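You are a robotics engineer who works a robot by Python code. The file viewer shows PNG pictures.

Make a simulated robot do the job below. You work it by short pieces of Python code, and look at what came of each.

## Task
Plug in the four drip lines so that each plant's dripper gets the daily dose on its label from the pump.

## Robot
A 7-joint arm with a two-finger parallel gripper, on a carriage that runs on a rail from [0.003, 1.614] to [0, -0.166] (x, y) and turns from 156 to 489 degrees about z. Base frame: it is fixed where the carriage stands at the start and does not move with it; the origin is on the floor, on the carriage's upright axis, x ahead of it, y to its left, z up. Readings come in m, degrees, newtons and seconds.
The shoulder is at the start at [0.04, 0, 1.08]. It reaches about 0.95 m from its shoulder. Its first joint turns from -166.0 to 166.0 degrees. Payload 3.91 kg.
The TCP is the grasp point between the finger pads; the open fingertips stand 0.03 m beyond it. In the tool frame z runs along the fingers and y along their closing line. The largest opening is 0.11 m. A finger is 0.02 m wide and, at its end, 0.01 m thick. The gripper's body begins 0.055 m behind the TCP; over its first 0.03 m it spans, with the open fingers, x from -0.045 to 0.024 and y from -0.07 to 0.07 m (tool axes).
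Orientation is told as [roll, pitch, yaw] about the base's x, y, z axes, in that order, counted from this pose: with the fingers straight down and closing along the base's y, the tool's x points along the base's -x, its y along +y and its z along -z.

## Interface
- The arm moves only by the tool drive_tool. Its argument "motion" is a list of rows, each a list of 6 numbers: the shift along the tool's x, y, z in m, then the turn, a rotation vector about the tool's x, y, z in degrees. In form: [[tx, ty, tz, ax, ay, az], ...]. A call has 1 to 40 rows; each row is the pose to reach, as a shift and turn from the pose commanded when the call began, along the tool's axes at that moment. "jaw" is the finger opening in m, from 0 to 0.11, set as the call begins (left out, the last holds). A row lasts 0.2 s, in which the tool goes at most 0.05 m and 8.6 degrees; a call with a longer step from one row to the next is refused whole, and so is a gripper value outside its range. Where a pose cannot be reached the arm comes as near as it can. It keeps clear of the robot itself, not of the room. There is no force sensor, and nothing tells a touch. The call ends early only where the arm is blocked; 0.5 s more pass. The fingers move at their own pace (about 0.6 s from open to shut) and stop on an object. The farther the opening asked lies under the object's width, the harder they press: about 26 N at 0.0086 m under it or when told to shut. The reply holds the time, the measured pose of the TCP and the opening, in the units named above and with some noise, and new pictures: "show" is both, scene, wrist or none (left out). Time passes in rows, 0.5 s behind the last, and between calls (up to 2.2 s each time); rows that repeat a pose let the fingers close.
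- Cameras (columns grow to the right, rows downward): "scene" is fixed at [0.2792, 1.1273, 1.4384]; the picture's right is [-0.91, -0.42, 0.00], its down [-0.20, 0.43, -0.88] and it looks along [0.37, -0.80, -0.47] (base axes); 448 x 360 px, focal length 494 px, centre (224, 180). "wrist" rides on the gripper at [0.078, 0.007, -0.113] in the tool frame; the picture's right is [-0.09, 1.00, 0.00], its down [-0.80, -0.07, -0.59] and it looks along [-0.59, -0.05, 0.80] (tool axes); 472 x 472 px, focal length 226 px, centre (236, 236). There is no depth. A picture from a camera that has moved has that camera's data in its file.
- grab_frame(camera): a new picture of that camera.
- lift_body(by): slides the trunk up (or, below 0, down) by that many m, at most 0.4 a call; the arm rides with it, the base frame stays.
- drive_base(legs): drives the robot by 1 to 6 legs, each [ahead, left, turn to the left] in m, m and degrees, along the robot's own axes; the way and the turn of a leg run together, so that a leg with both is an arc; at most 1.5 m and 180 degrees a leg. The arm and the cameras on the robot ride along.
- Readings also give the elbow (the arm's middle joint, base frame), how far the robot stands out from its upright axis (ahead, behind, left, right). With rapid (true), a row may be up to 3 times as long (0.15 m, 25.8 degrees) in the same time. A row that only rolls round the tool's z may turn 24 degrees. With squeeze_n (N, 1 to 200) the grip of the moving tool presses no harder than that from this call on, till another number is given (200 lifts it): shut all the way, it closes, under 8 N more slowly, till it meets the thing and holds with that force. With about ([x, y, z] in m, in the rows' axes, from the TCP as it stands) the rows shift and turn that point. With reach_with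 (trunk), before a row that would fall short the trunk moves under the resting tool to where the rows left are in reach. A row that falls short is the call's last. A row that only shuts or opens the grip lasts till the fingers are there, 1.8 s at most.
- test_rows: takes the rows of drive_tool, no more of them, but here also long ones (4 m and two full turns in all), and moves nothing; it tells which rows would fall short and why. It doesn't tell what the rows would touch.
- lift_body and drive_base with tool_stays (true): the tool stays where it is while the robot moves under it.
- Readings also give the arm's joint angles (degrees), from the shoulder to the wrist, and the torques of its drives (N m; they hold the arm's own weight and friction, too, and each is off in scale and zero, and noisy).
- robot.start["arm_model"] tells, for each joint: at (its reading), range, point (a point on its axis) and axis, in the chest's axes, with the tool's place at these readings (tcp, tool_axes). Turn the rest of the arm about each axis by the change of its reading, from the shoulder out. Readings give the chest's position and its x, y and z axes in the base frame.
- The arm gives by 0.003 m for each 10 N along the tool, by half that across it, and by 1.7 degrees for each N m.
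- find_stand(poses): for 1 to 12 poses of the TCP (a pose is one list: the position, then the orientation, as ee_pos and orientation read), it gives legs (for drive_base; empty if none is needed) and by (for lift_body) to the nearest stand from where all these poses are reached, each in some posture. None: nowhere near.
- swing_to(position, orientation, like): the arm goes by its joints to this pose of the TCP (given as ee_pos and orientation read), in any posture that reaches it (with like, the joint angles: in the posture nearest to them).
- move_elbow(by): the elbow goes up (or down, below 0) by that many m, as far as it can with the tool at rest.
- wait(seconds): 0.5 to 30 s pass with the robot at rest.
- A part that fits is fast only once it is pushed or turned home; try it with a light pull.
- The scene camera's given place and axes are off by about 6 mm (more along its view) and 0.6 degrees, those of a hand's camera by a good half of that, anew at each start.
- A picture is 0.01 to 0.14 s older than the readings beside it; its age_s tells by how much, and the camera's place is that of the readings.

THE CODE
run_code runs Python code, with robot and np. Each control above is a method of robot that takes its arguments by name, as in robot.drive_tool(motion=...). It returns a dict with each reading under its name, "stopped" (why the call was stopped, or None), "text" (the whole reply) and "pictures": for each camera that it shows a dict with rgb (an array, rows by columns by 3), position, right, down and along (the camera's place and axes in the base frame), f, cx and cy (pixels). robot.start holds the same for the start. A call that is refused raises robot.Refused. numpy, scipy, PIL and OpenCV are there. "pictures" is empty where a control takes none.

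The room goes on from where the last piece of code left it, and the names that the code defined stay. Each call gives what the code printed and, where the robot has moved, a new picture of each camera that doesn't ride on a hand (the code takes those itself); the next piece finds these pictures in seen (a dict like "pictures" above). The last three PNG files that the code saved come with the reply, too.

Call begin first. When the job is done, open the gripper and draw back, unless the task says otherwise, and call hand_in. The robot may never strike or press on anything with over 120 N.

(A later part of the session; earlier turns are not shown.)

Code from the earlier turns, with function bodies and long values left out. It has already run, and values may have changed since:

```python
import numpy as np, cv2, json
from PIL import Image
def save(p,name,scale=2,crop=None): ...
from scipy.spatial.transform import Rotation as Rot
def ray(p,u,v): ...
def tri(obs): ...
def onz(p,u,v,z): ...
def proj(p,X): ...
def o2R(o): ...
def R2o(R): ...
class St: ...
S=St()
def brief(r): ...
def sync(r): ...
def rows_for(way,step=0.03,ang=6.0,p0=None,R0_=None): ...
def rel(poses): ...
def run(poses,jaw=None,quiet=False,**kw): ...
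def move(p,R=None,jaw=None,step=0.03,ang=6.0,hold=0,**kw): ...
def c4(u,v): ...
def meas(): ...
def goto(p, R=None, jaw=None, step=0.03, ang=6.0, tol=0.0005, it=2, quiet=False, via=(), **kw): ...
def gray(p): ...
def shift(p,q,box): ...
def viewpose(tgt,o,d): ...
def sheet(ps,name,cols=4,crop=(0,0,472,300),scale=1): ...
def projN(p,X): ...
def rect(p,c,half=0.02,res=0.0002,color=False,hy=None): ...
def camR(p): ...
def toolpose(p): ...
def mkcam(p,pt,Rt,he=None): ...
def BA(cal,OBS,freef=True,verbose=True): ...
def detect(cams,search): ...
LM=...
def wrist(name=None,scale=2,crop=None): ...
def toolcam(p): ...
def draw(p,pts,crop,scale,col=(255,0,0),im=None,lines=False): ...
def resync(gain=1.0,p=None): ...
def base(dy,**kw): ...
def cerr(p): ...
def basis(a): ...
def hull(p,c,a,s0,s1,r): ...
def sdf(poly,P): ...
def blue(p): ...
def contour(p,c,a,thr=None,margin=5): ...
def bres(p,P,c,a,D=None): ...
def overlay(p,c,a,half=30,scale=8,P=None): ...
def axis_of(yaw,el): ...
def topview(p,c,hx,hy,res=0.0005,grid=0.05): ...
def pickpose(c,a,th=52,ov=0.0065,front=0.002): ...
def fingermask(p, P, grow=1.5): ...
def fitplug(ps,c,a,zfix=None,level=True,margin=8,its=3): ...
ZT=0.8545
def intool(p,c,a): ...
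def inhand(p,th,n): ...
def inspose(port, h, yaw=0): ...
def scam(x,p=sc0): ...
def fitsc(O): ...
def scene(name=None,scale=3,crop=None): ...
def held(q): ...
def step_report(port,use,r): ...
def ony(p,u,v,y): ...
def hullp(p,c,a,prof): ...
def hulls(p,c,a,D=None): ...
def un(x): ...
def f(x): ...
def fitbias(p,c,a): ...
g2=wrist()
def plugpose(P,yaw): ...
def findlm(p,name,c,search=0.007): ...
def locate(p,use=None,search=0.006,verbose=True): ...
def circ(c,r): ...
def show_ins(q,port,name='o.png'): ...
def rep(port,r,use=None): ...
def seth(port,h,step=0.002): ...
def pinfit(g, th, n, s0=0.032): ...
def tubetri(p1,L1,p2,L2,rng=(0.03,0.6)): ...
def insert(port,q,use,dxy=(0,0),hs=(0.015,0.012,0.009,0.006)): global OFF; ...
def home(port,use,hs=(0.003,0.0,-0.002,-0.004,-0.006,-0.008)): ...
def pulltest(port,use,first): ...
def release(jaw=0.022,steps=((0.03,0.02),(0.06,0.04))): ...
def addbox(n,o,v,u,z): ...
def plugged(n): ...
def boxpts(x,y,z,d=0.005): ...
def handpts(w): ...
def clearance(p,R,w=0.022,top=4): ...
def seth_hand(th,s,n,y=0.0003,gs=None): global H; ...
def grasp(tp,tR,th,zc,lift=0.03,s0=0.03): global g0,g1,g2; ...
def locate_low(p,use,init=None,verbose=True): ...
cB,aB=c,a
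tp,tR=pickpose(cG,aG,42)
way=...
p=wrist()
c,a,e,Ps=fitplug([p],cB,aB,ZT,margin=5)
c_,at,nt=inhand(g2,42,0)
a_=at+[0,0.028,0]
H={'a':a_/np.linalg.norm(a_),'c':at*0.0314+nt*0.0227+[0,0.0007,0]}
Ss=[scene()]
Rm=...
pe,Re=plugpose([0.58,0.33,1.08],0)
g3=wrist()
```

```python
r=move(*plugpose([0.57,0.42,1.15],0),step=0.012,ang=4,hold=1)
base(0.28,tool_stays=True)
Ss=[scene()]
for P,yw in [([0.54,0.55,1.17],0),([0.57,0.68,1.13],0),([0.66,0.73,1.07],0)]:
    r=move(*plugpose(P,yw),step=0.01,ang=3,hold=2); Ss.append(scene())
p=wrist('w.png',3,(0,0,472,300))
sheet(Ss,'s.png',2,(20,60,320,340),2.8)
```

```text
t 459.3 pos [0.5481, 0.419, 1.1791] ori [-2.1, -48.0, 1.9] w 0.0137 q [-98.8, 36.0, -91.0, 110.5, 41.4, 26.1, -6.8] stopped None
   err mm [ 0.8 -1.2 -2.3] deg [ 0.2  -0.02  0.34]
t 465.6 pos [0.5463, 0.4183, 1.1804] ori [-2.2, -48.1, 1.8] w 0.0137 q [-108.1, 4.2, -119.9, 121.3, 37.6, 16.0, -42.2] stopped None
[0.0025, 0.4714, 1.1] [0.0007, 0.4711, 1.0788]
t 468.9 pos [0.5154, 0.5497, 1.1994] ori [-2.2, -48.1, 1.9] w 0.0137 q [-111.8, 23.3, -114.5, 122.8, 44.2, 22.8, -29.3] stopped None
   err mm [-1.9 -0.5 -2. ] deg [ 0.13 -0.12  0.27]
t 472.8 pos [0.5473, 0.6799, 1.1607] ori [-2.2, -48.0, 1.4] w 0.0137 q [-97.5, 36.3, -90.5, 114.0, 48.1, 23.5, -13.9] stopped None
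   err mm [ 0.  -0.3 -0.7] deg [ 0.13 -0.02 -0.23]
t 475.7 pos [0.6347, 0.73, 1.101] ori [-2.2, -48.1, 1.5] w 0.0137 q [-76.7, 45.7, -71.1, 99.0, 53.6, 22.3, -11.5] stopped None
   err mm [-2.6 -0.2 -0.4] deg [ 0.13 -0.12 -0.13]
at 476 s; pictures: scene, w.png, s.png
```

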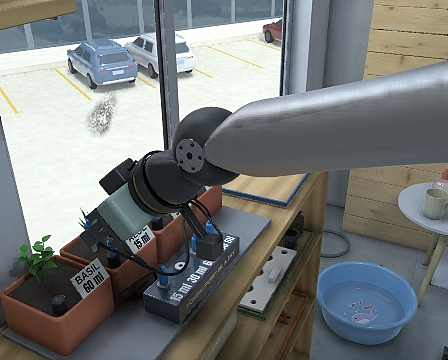

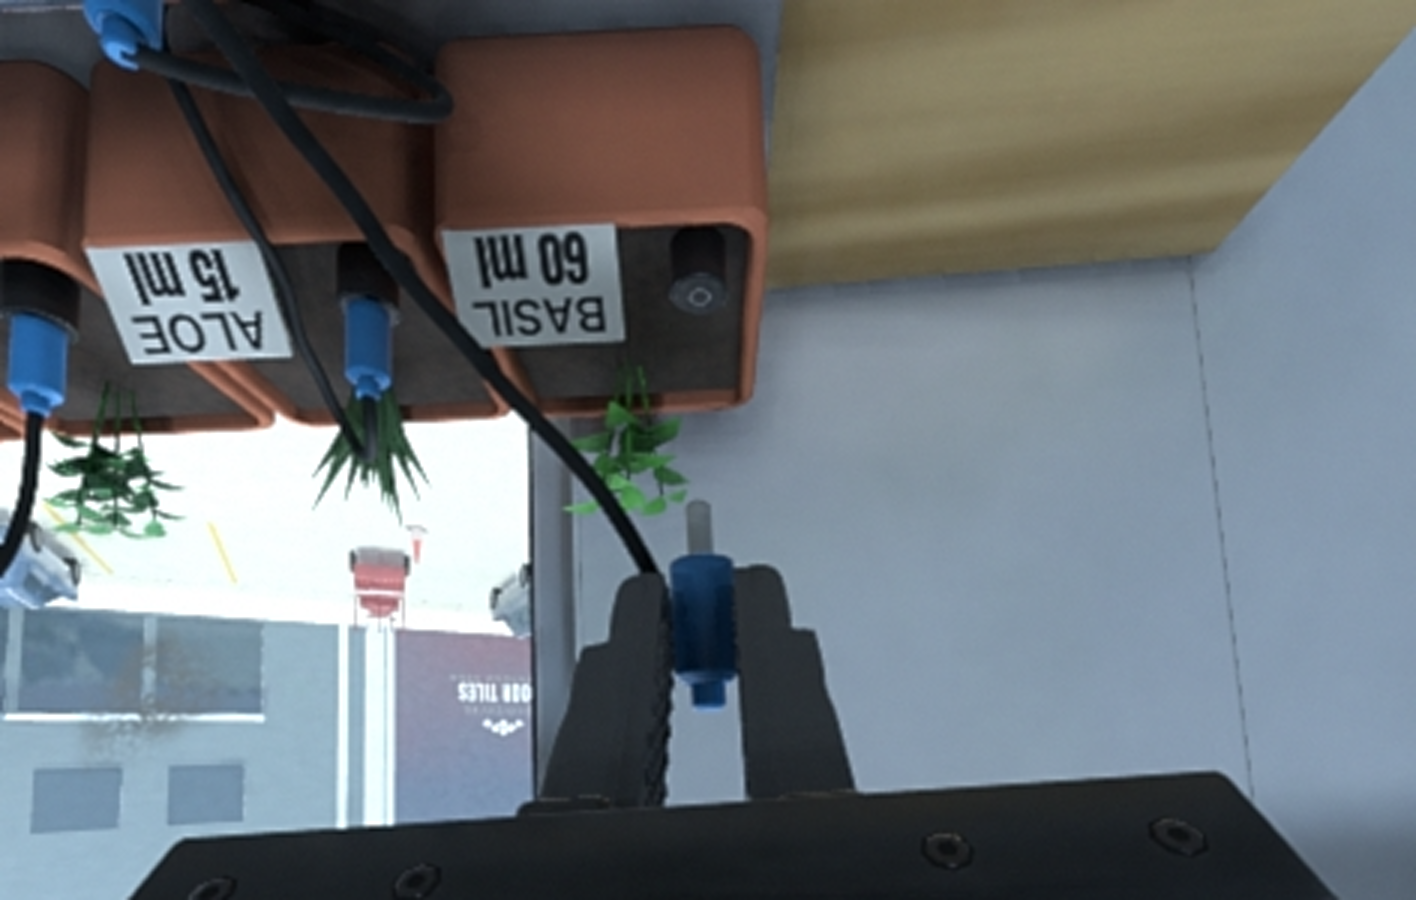

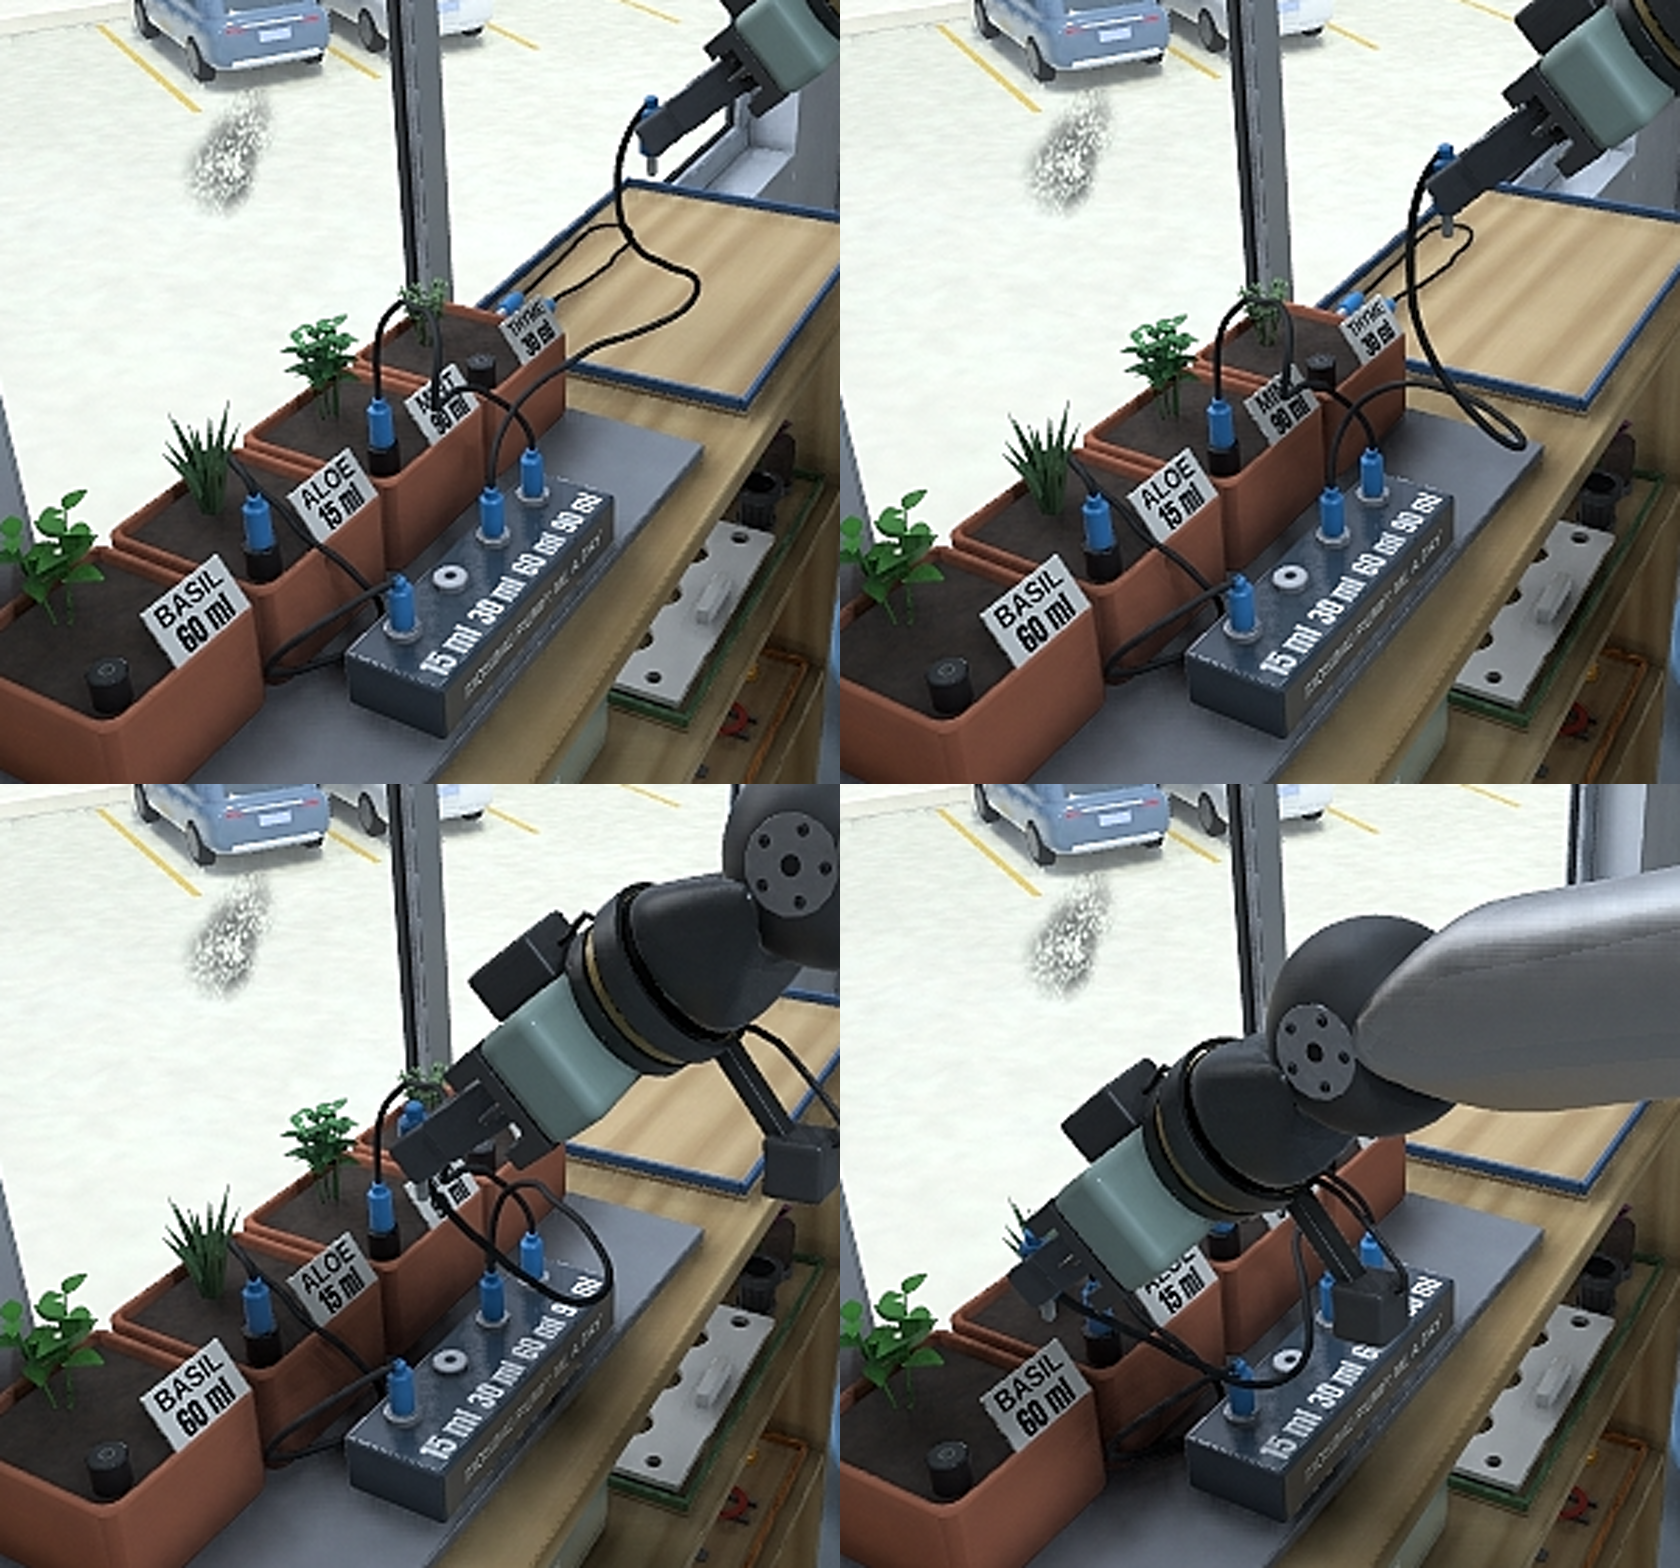

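```python
Ss=[]
for P,yw in [([0.735,0.76,1.08],0),([0.76,0.795,1.075],0)]:
    r=move(*plugpose(P,yw),step=0.006,ang=3,hold=2); Ss.append(scene()); print(r['joint torques'])
r=move(*plugpose([0.752,0.735,1.02],0),step=0.006,ang=3,hold=2); Ss.append(scene())
p=wrist('w.png',3,(0,0,472,300)); q=locate(p); print(cerr(q))
sheet(Ss,'s.png',3,(20,140,260,350),2.7)
```

```text
t 479.2 pos [0.7114, 0.7601, 1.111] ori [-2.2, -48.1, 1.5] w 0.0137 q [-65.7, 55.0, -70.0, 79.3, 53.2, 32.2, -4.3] stopped None
   err mm [-0.9 -0.1 -0.4] deg [ 0.13 -0.12 -0.13]
[0.34, -20.19, -8.69, -5.96, -0.24, -0.79, 0.09]
t 481.2 pos [0.7367, 0.7945, 1.1057] ori [-2.2, -48.0, 1.5] w 0.0137 q [-62.2, 60.7, -70.5, 68.5, 51.8, 36.8, 3.1] stopped None
   err mm [-0.6 -0.7 -0.7] deg [ 0.13 -0.02 -0.13]
[0.21, -23.14, -8.38, -5.25, -0.07, -0.92, 0.02]
t 484.5 pos [0.7297, 0.7338, 1.0504] ori [-2.2, -48.0, 1.5] w 0.0137 q [-60.4, 56.1, -62.0, 82.1, 57.6, 24.2, -11.1] stopped None
   err mm [ 0.4 -1.4 -1. ] deg [ 0.13 -0.02 -0.13]
loc [('basil', 0.91, [0.01, -0.0])] shift [-0.1  0.3 -0.1] [0. 0. 0.]
(array([-0.7, -0.2, -1. ]), array([ 0.19,  0.01, -0.16]))
at 485 s; pictures: scene, w.png, s.png
```

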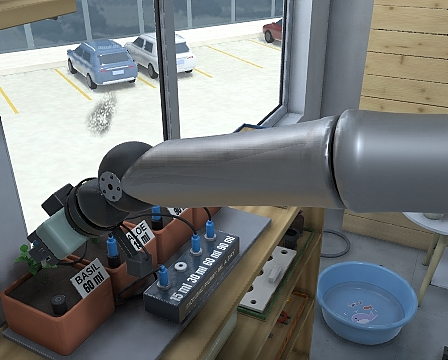

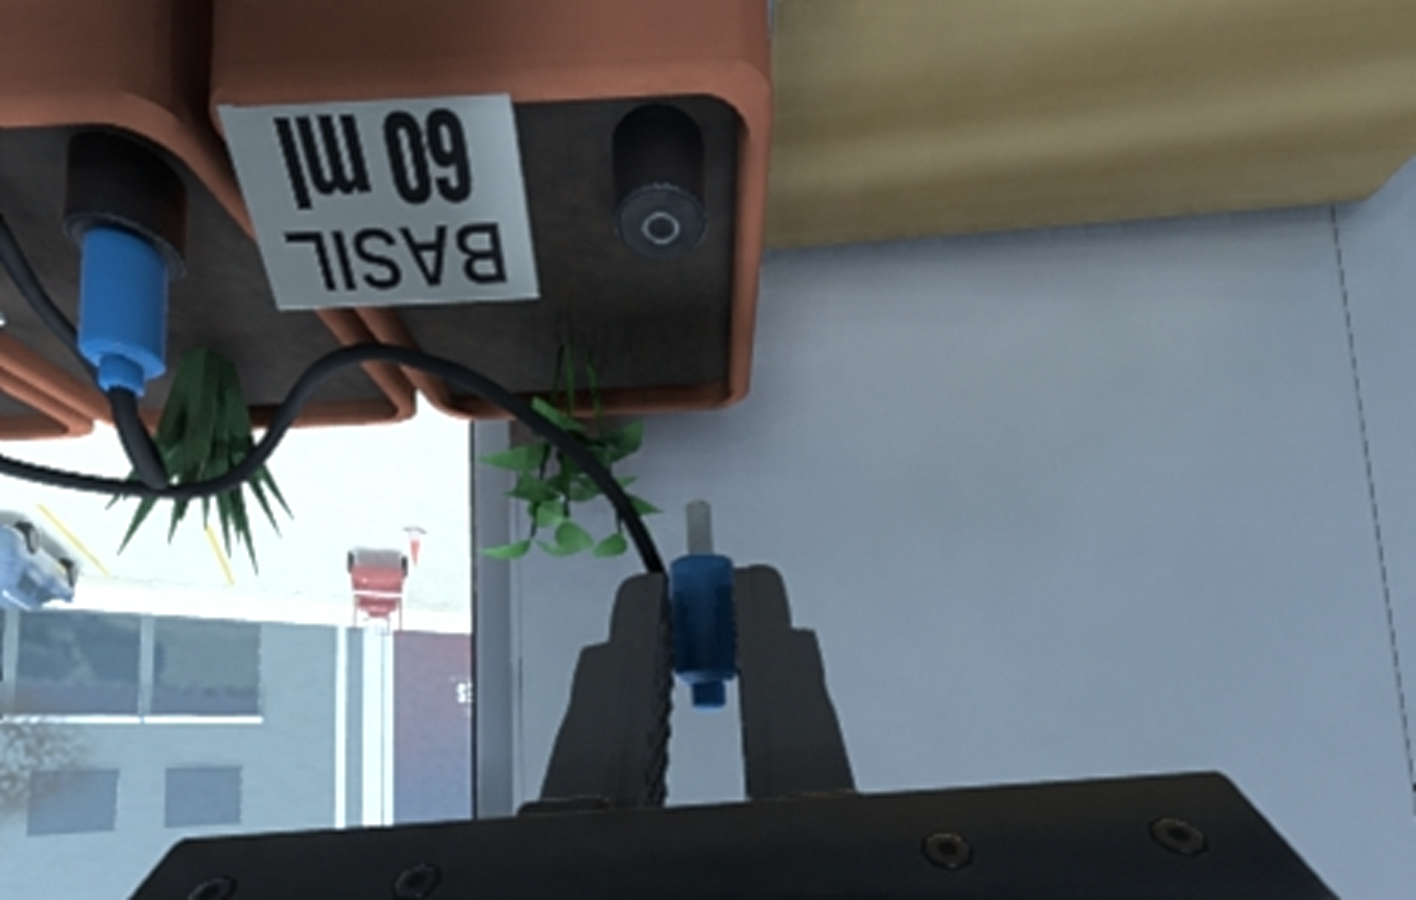

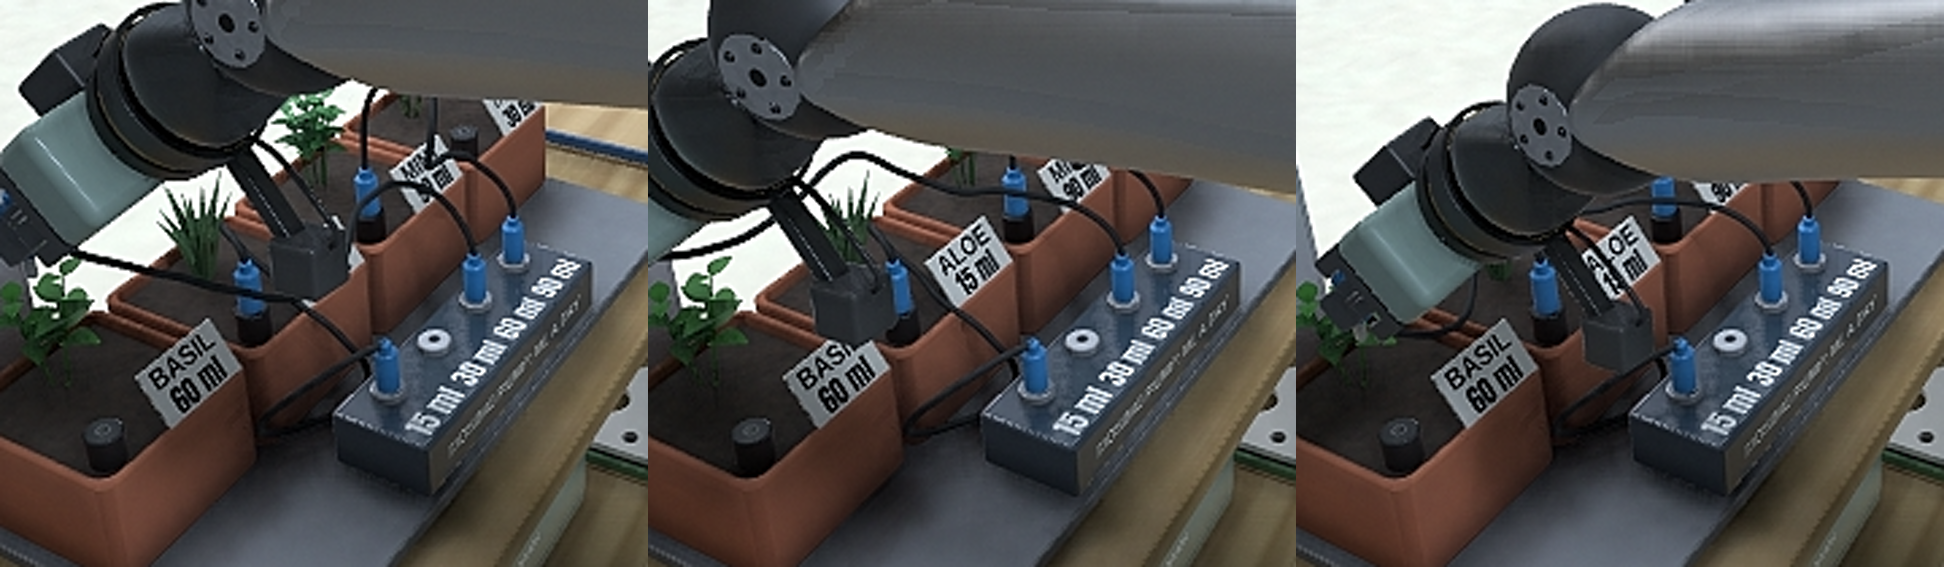

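```python
import inspect
print(LM.keys())
print(S.p, R2o(S.R))
```

```text
dict_keys(['p90', 'p60', 'p30', 'p15', 'thyme', 'mint', 'aloe', 'basil'])
[0.7293 0.7352 1.0514] [ -2.3959 -47.9751   1.7802]
at 485 s; pictures: none, as the robot has not moved
```

```python
q=locate(wrist()); print(held(q)[0]-LM['basil'], q['pt']-S.p)
S.p=q['pt'].copy();S.R=q['Rt'].copy()
r=move(*inspose('basil',0.045,0),step=0.006,hold=2)
w=wrist('w.png'); q=locate(w); show_ins(q,'basil')
s=scene('s.png',2)
```

```text
loc [('basil', 0.92, [0.01, -0.0])] shift [-0.1  0.3 -0.1] [0. 0. 0.]
[0.0054 0.0063 0.0786] [-0.0007 -0.0002 -0.001 ]
t 486.2 pos [0.7243, 0.7283, 1.015] ori [-2.8, -48.2, 2.4] w 0.0137 q [-59.0, 55.6, -57.0, 85.4, 59.5, 18.4, -15.3] stopped None
   err mm [ 1.2 -0.5 -1.9] deg [-0.26 -0.23  0.32]
no landmarks
front face - port mm [-0.3 -0.  45. ] axis [ 0.0042 -0.003  -1.    ]
at 486 s; pictures: scene, w.png, o.png, s.png
```

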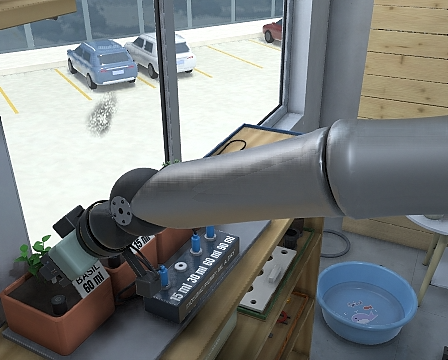

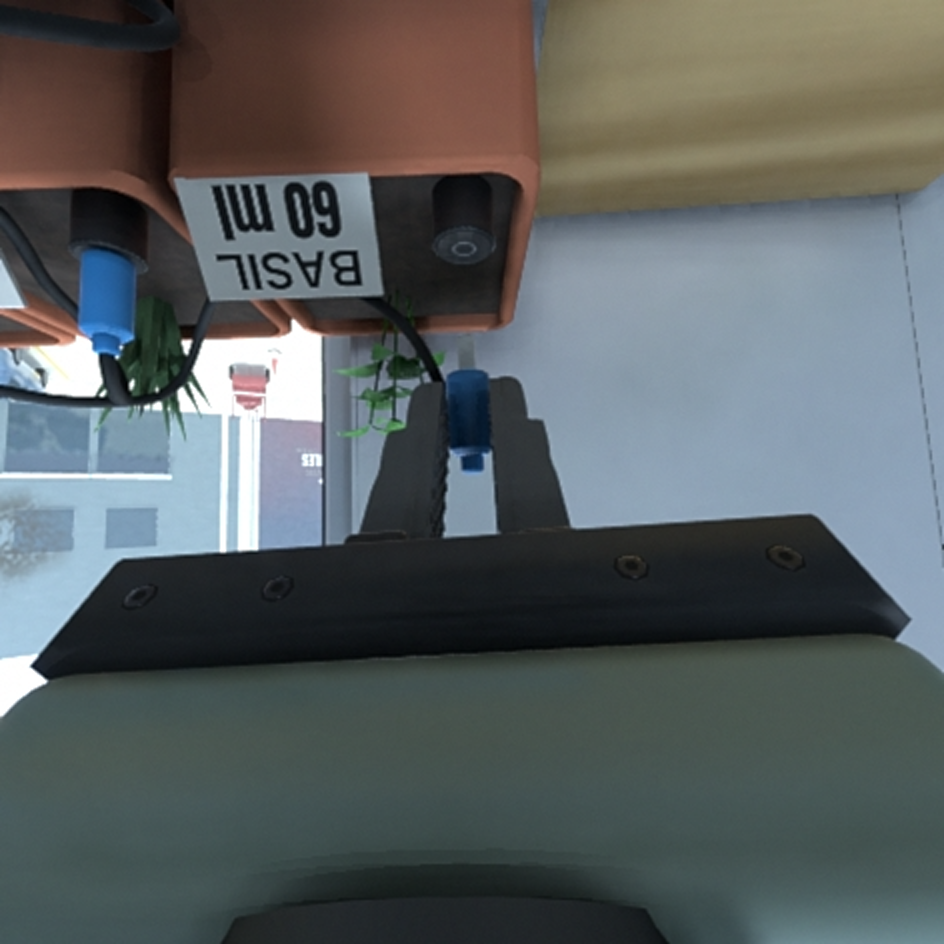

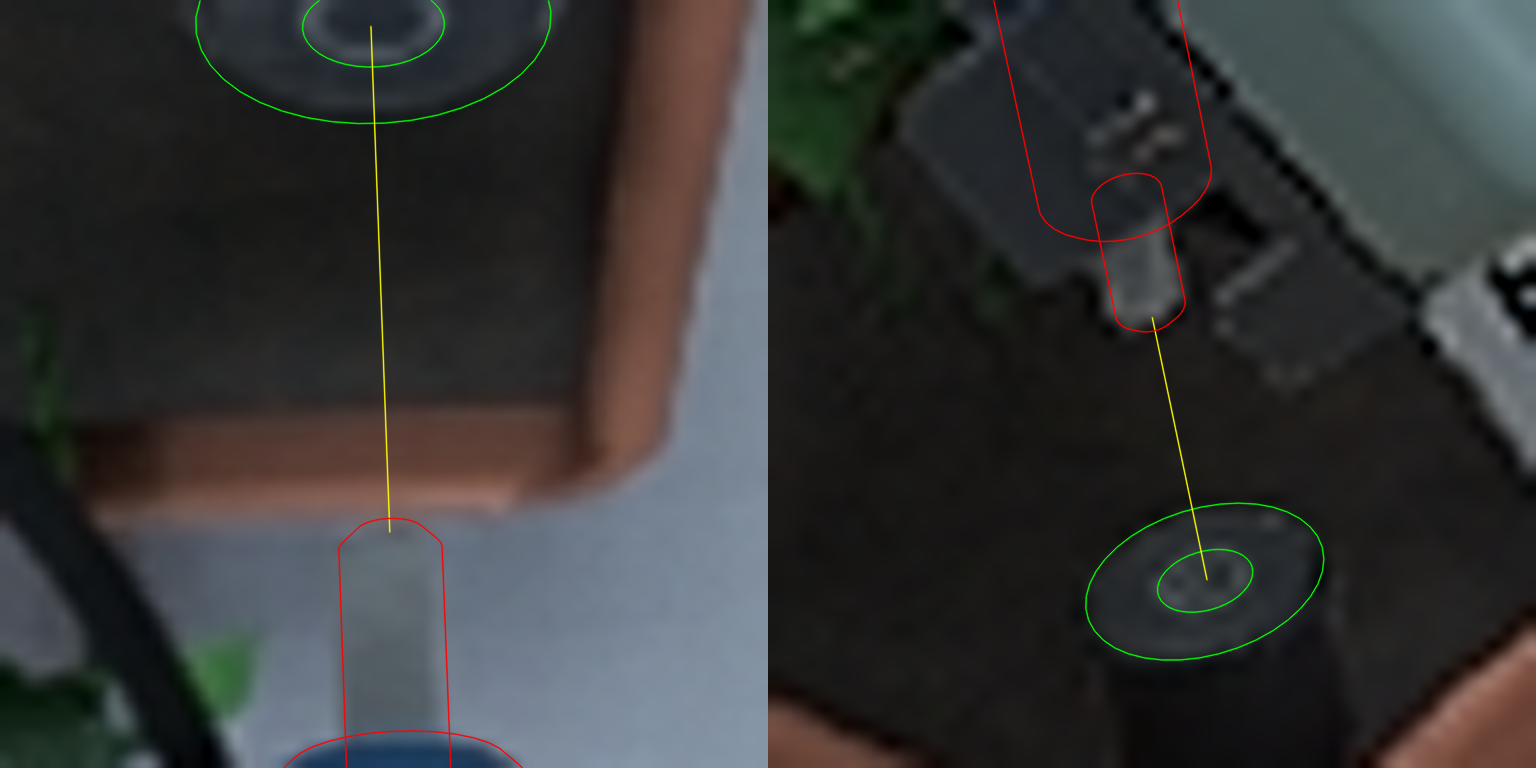

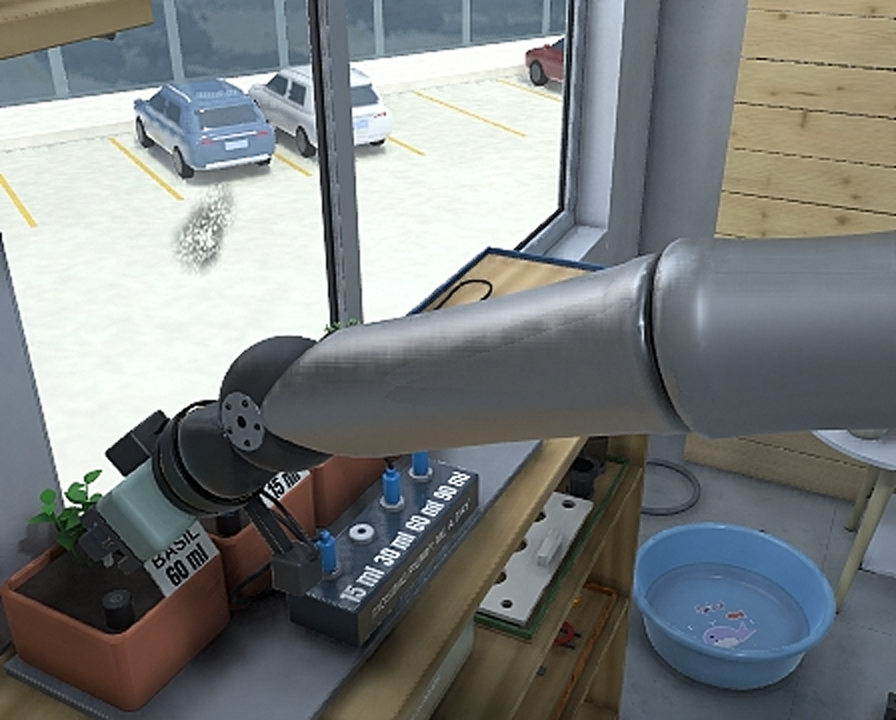

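```python
d=LM['basil']-held(q)[0]; d[2]+=0.022; r=move(S.p+d,step=0.005,hold=2)
w=wrist('w.png'); q=locate(w); show_ins(q,'basil')
```

```text
t 487.7 pos [0.7241, 0.7288, 0.9935] ori [-2.8, -48.2, 2.4] w 0.0137 q [-58.2, 56.9, -54.8, 86.0, 62.9, 15.9, -18.2] stopped None
   err mm [ 0.7  0.  -0.3] deg [-0.26 -0.23  0.32]
no landmarks
front face - port mm [ 0.5 -0.2 21.9] axis [ 0.003  -0.0029 -1.    ]
at 488 s; pictures: scene, w.png, o.png
```

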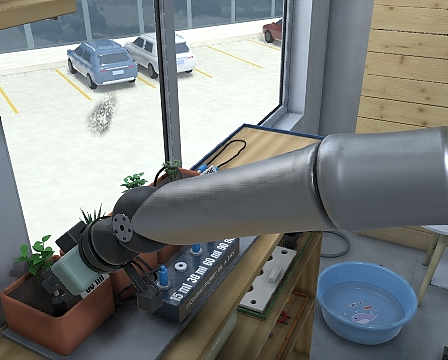

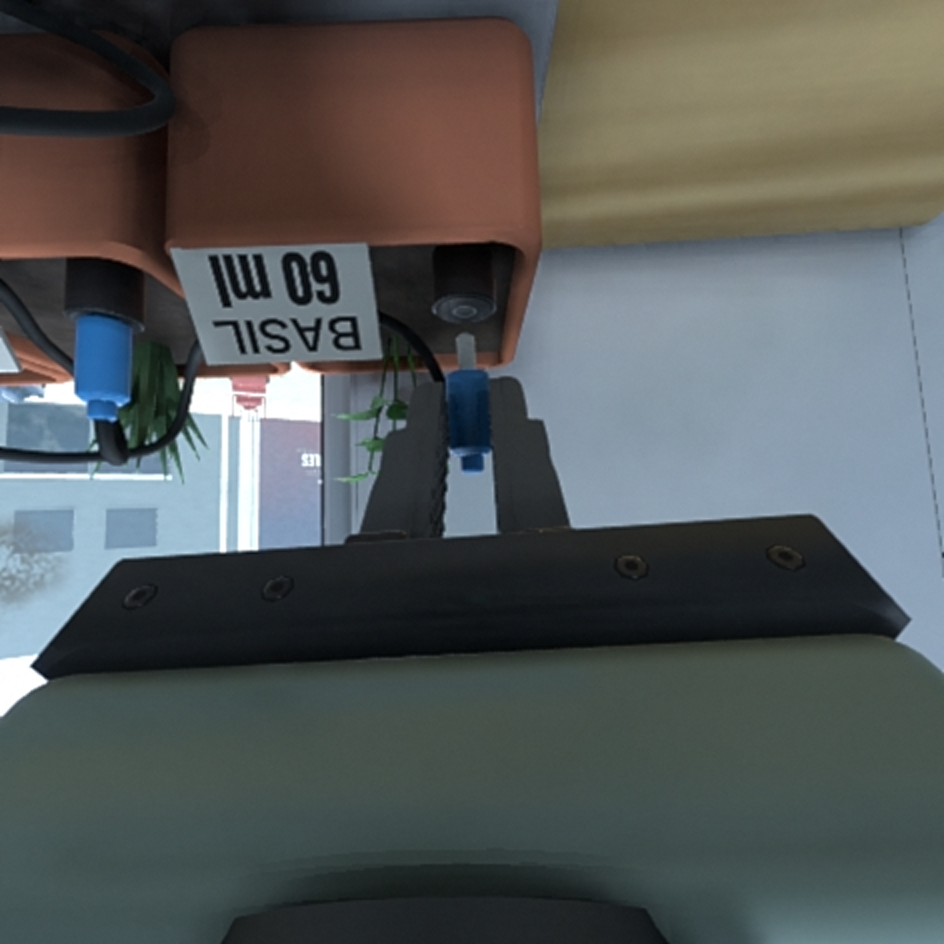

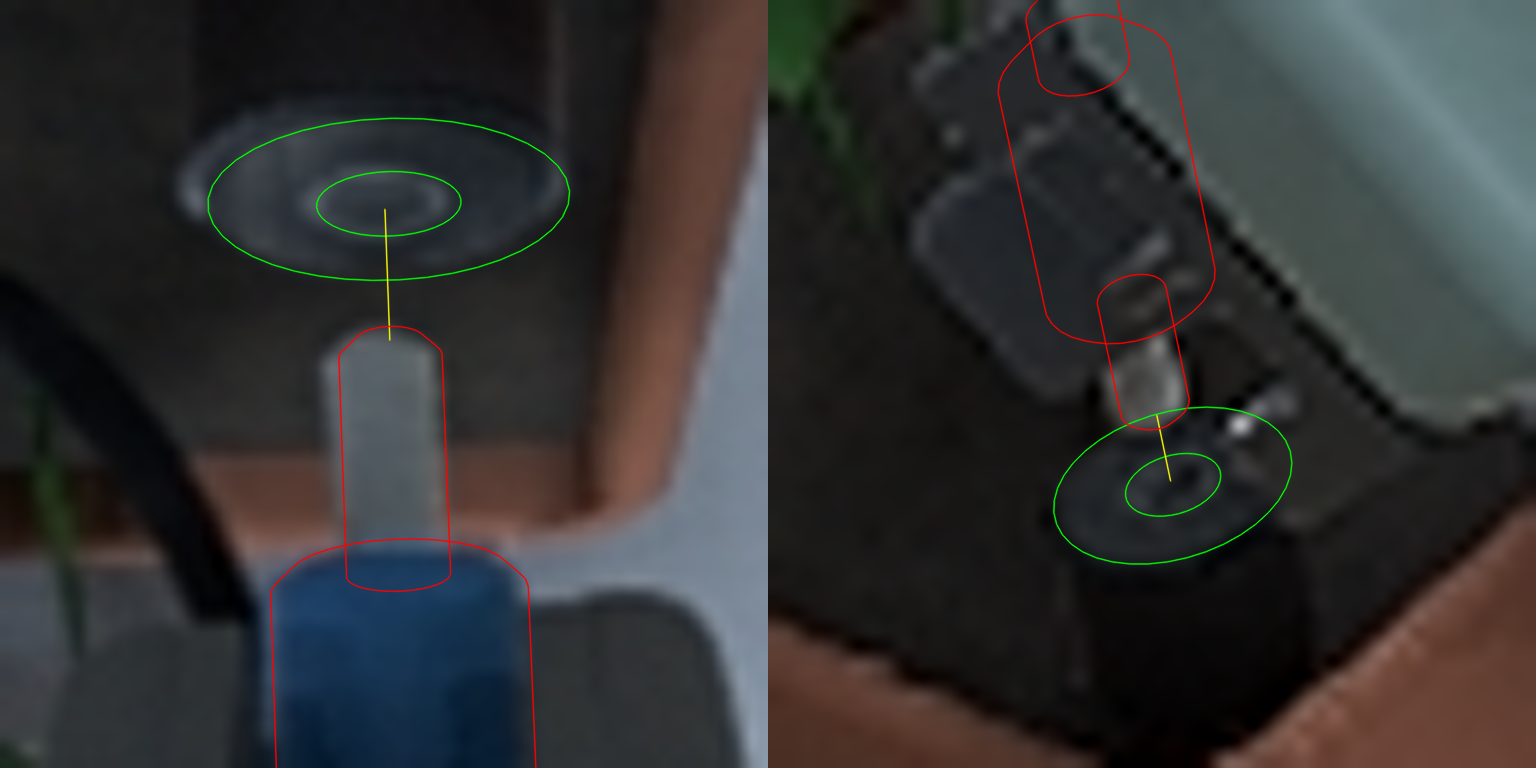

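```python
use=['p30']
Q,ok=insert('basil',q,use,dxy=(-0.0004,-0.0002))
if ok: Q+=home('basil',use)
sheet(Q,'g.png',5,(195,140,275,240),4.7)
```

```text
cmd h 15.0 | face-port [-1.1 -1.1 16. ] lag 1.0 lm 0 tq [0.35, -21.48, -7.5, -5.54] 0.0137 None
cmd h 12.0 | face-port [-0.2  0.2 11.7] lag -0.3 lm 0 tq [0.12, -21.19, -7.6, -5.62] 0.0137 None
cmd h 9.0 | face-port [-0.6 -0.2 10.1] lag 1.1 lm 0 tq [0.93, -20.89, -6.65, -4.36] 0.0137 None
cmd h 6.0 | face-port [ 0.4 -1.   9.3] lag 3.3 lm 0 tq [0.98, -20.13, -5.84, -3.45] 0.0137 None
cmd h 3.0 | face-port [-0.2 -0.7  6.7] lag 3.7 lm 0 tq [0.82, -19.05, -5.77, -4.34] 0.0137 None
cmd h 0.0 | face-port [-0.6  0.6  4.7] lag 4.7 lm 0 tq [0.89, -18.19, -5.0, -3.29] 0.0137 None
cmd h -2.0 | face-port [0.9 0.5 3.4] lag 5.4 lm 0 tq [0.55, -16.7, -3.54, -2.65] 0.0137 None
cmd h -4.0 | face-port [-0.3 -0.5  1.4] lag 5.4 lm 0 tq [0.52, -16.66, -4.0, -3.87] 0.0137 None
cmd h -6.0 | face-port [-1.  -0.4 -0.1] lag 5.9 lm 0 tq [0.49, -17.4, -3.81, -2.93] 0.0137 None
cmd h -8.0 | face-port [-1.6 -1.2  0.3] lag 8.3 lm 0 tq [0.75, -16.36, -2.7, -2.53] 0.0137 None
at 495 s; pictures: scene, g.png
```

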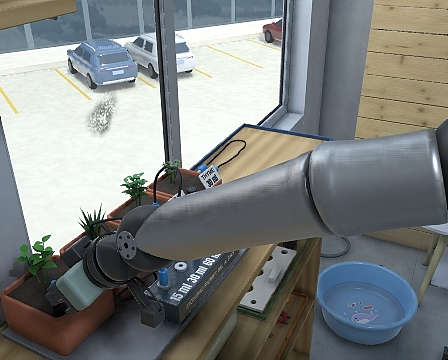

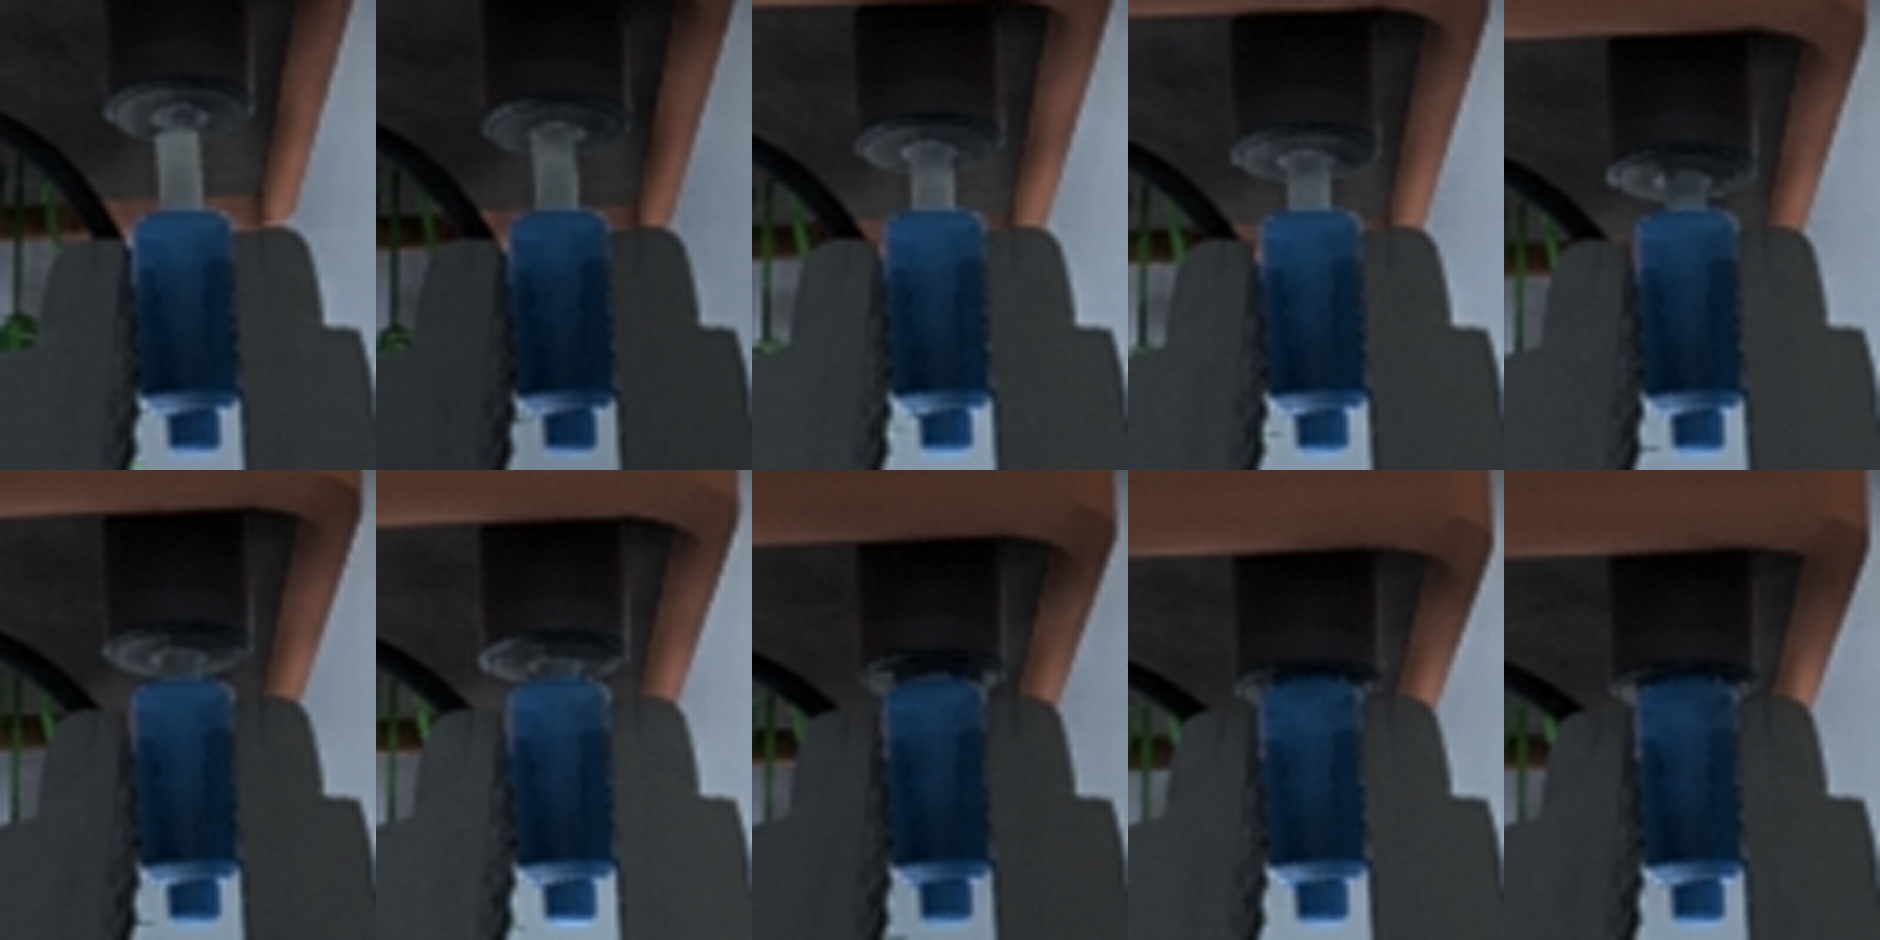

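```python
Q2=pulltest('basil',use,Q[-1])
```

```text
cmd h 2.5 | face-port [0.7 0.6 1.5] lag -1.0 lm 0 tq [-0.24, -25.56, -10.19, -8.31] 0.0137 None
cmd h -6.0 | face-port [-0.3 -0.7 -1.2] lag 4.8 lm 0 tq [0.49, -18.43, -4.87, -4.17] 0.0137 None
cmd h -0.5 | face-port [-0.3 -0.6  0.4] lag 0.9 lm 0 tq [0.05, -21.8, -7.54, -6.54] 0.0137 None
at 499 s; pictures: scene, g.png
```

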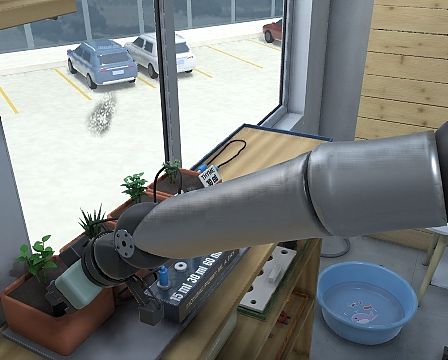

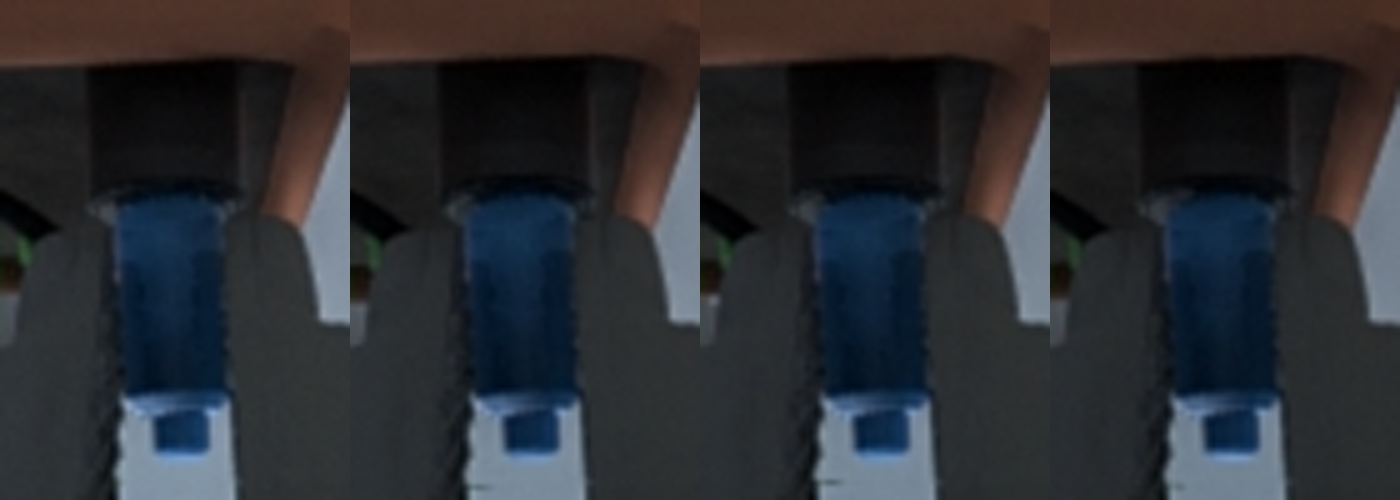

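```python
r=release(0.024,((0.035,0.015),(0.06,0.07))); plugged('basil'); brief(r)
w=wrist('w.png'); s=scene('s.png',2)
```

```text
t 504.1 pos [0.6276, 0.731, 1.0566] ori [-2.7, -48.1, 2.1] w 0.0235 q [-75.4, 45.9, -65.2, 102.9, 58.5, 15.6, -16.4] stopped None
at 504 s; pictures: scene, w.png, s.png
```

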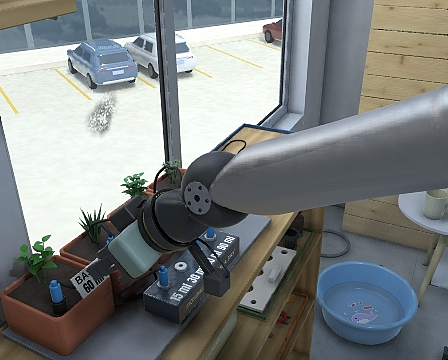

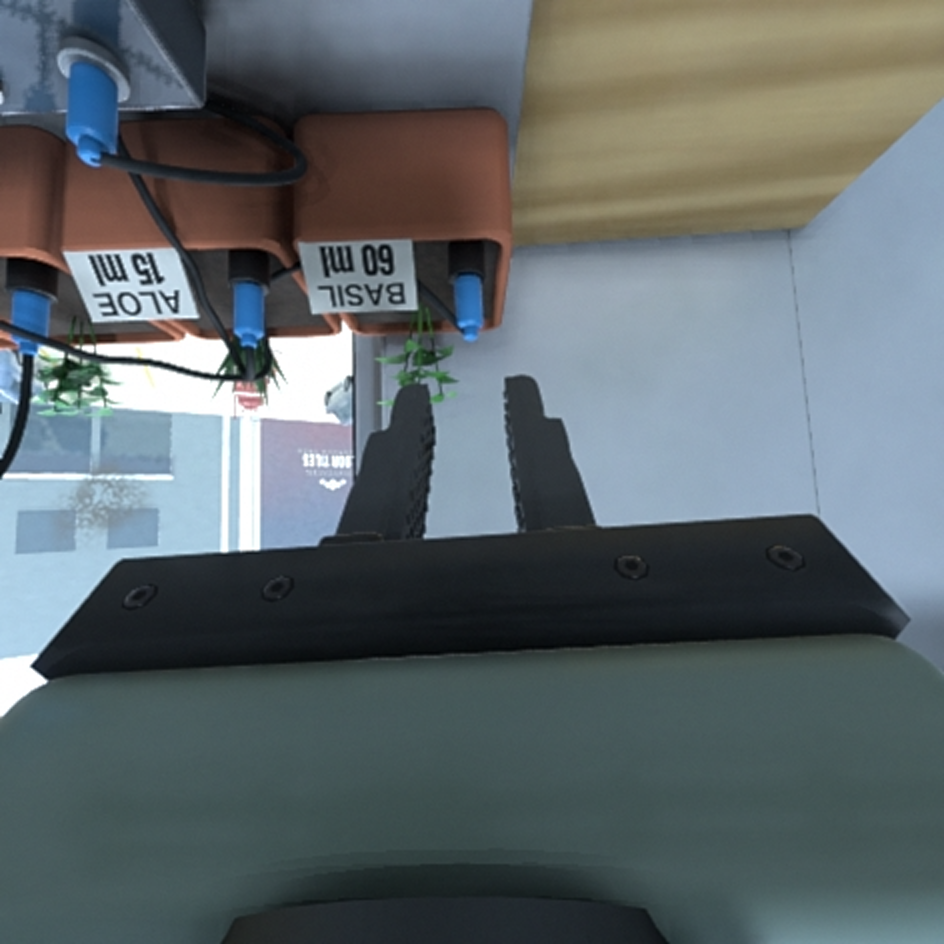

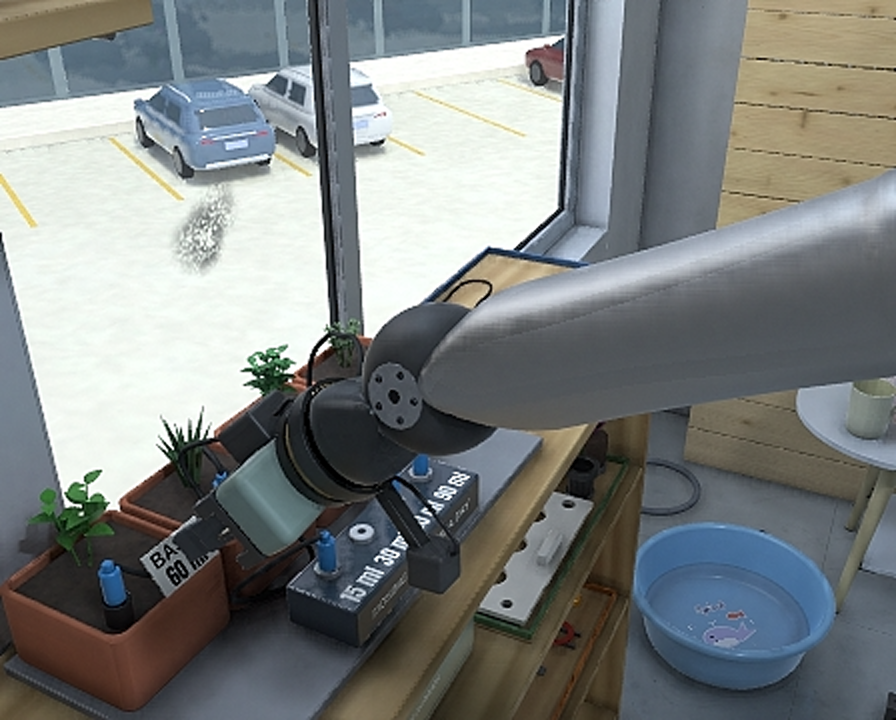

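```python
r=move([0.55,0.70,1.16],o2R([0,-30,0]),step=0.02,quiet=True)
r=move([0.55,0.53,1.14],o2R([0,5,0]),step=0.03,hold=1)
wa=wrist('w.png'); s=scene('s.png',4,(0,130,260,360))
```

```text
t 507.7 pos [0.5505, 0.5309, 1.1425] ori [-0.3, 5.1, 0.0] w 0.0235 q [-50.0, 38.8, -71.3, 85.7, 34.8, 86.5, -21.2] stopped None
   err mm [0.5 0.9 2.5] deg [-0.3   0.1   0.03]
at 508 s; pictures: scene, w.png, s.png
```

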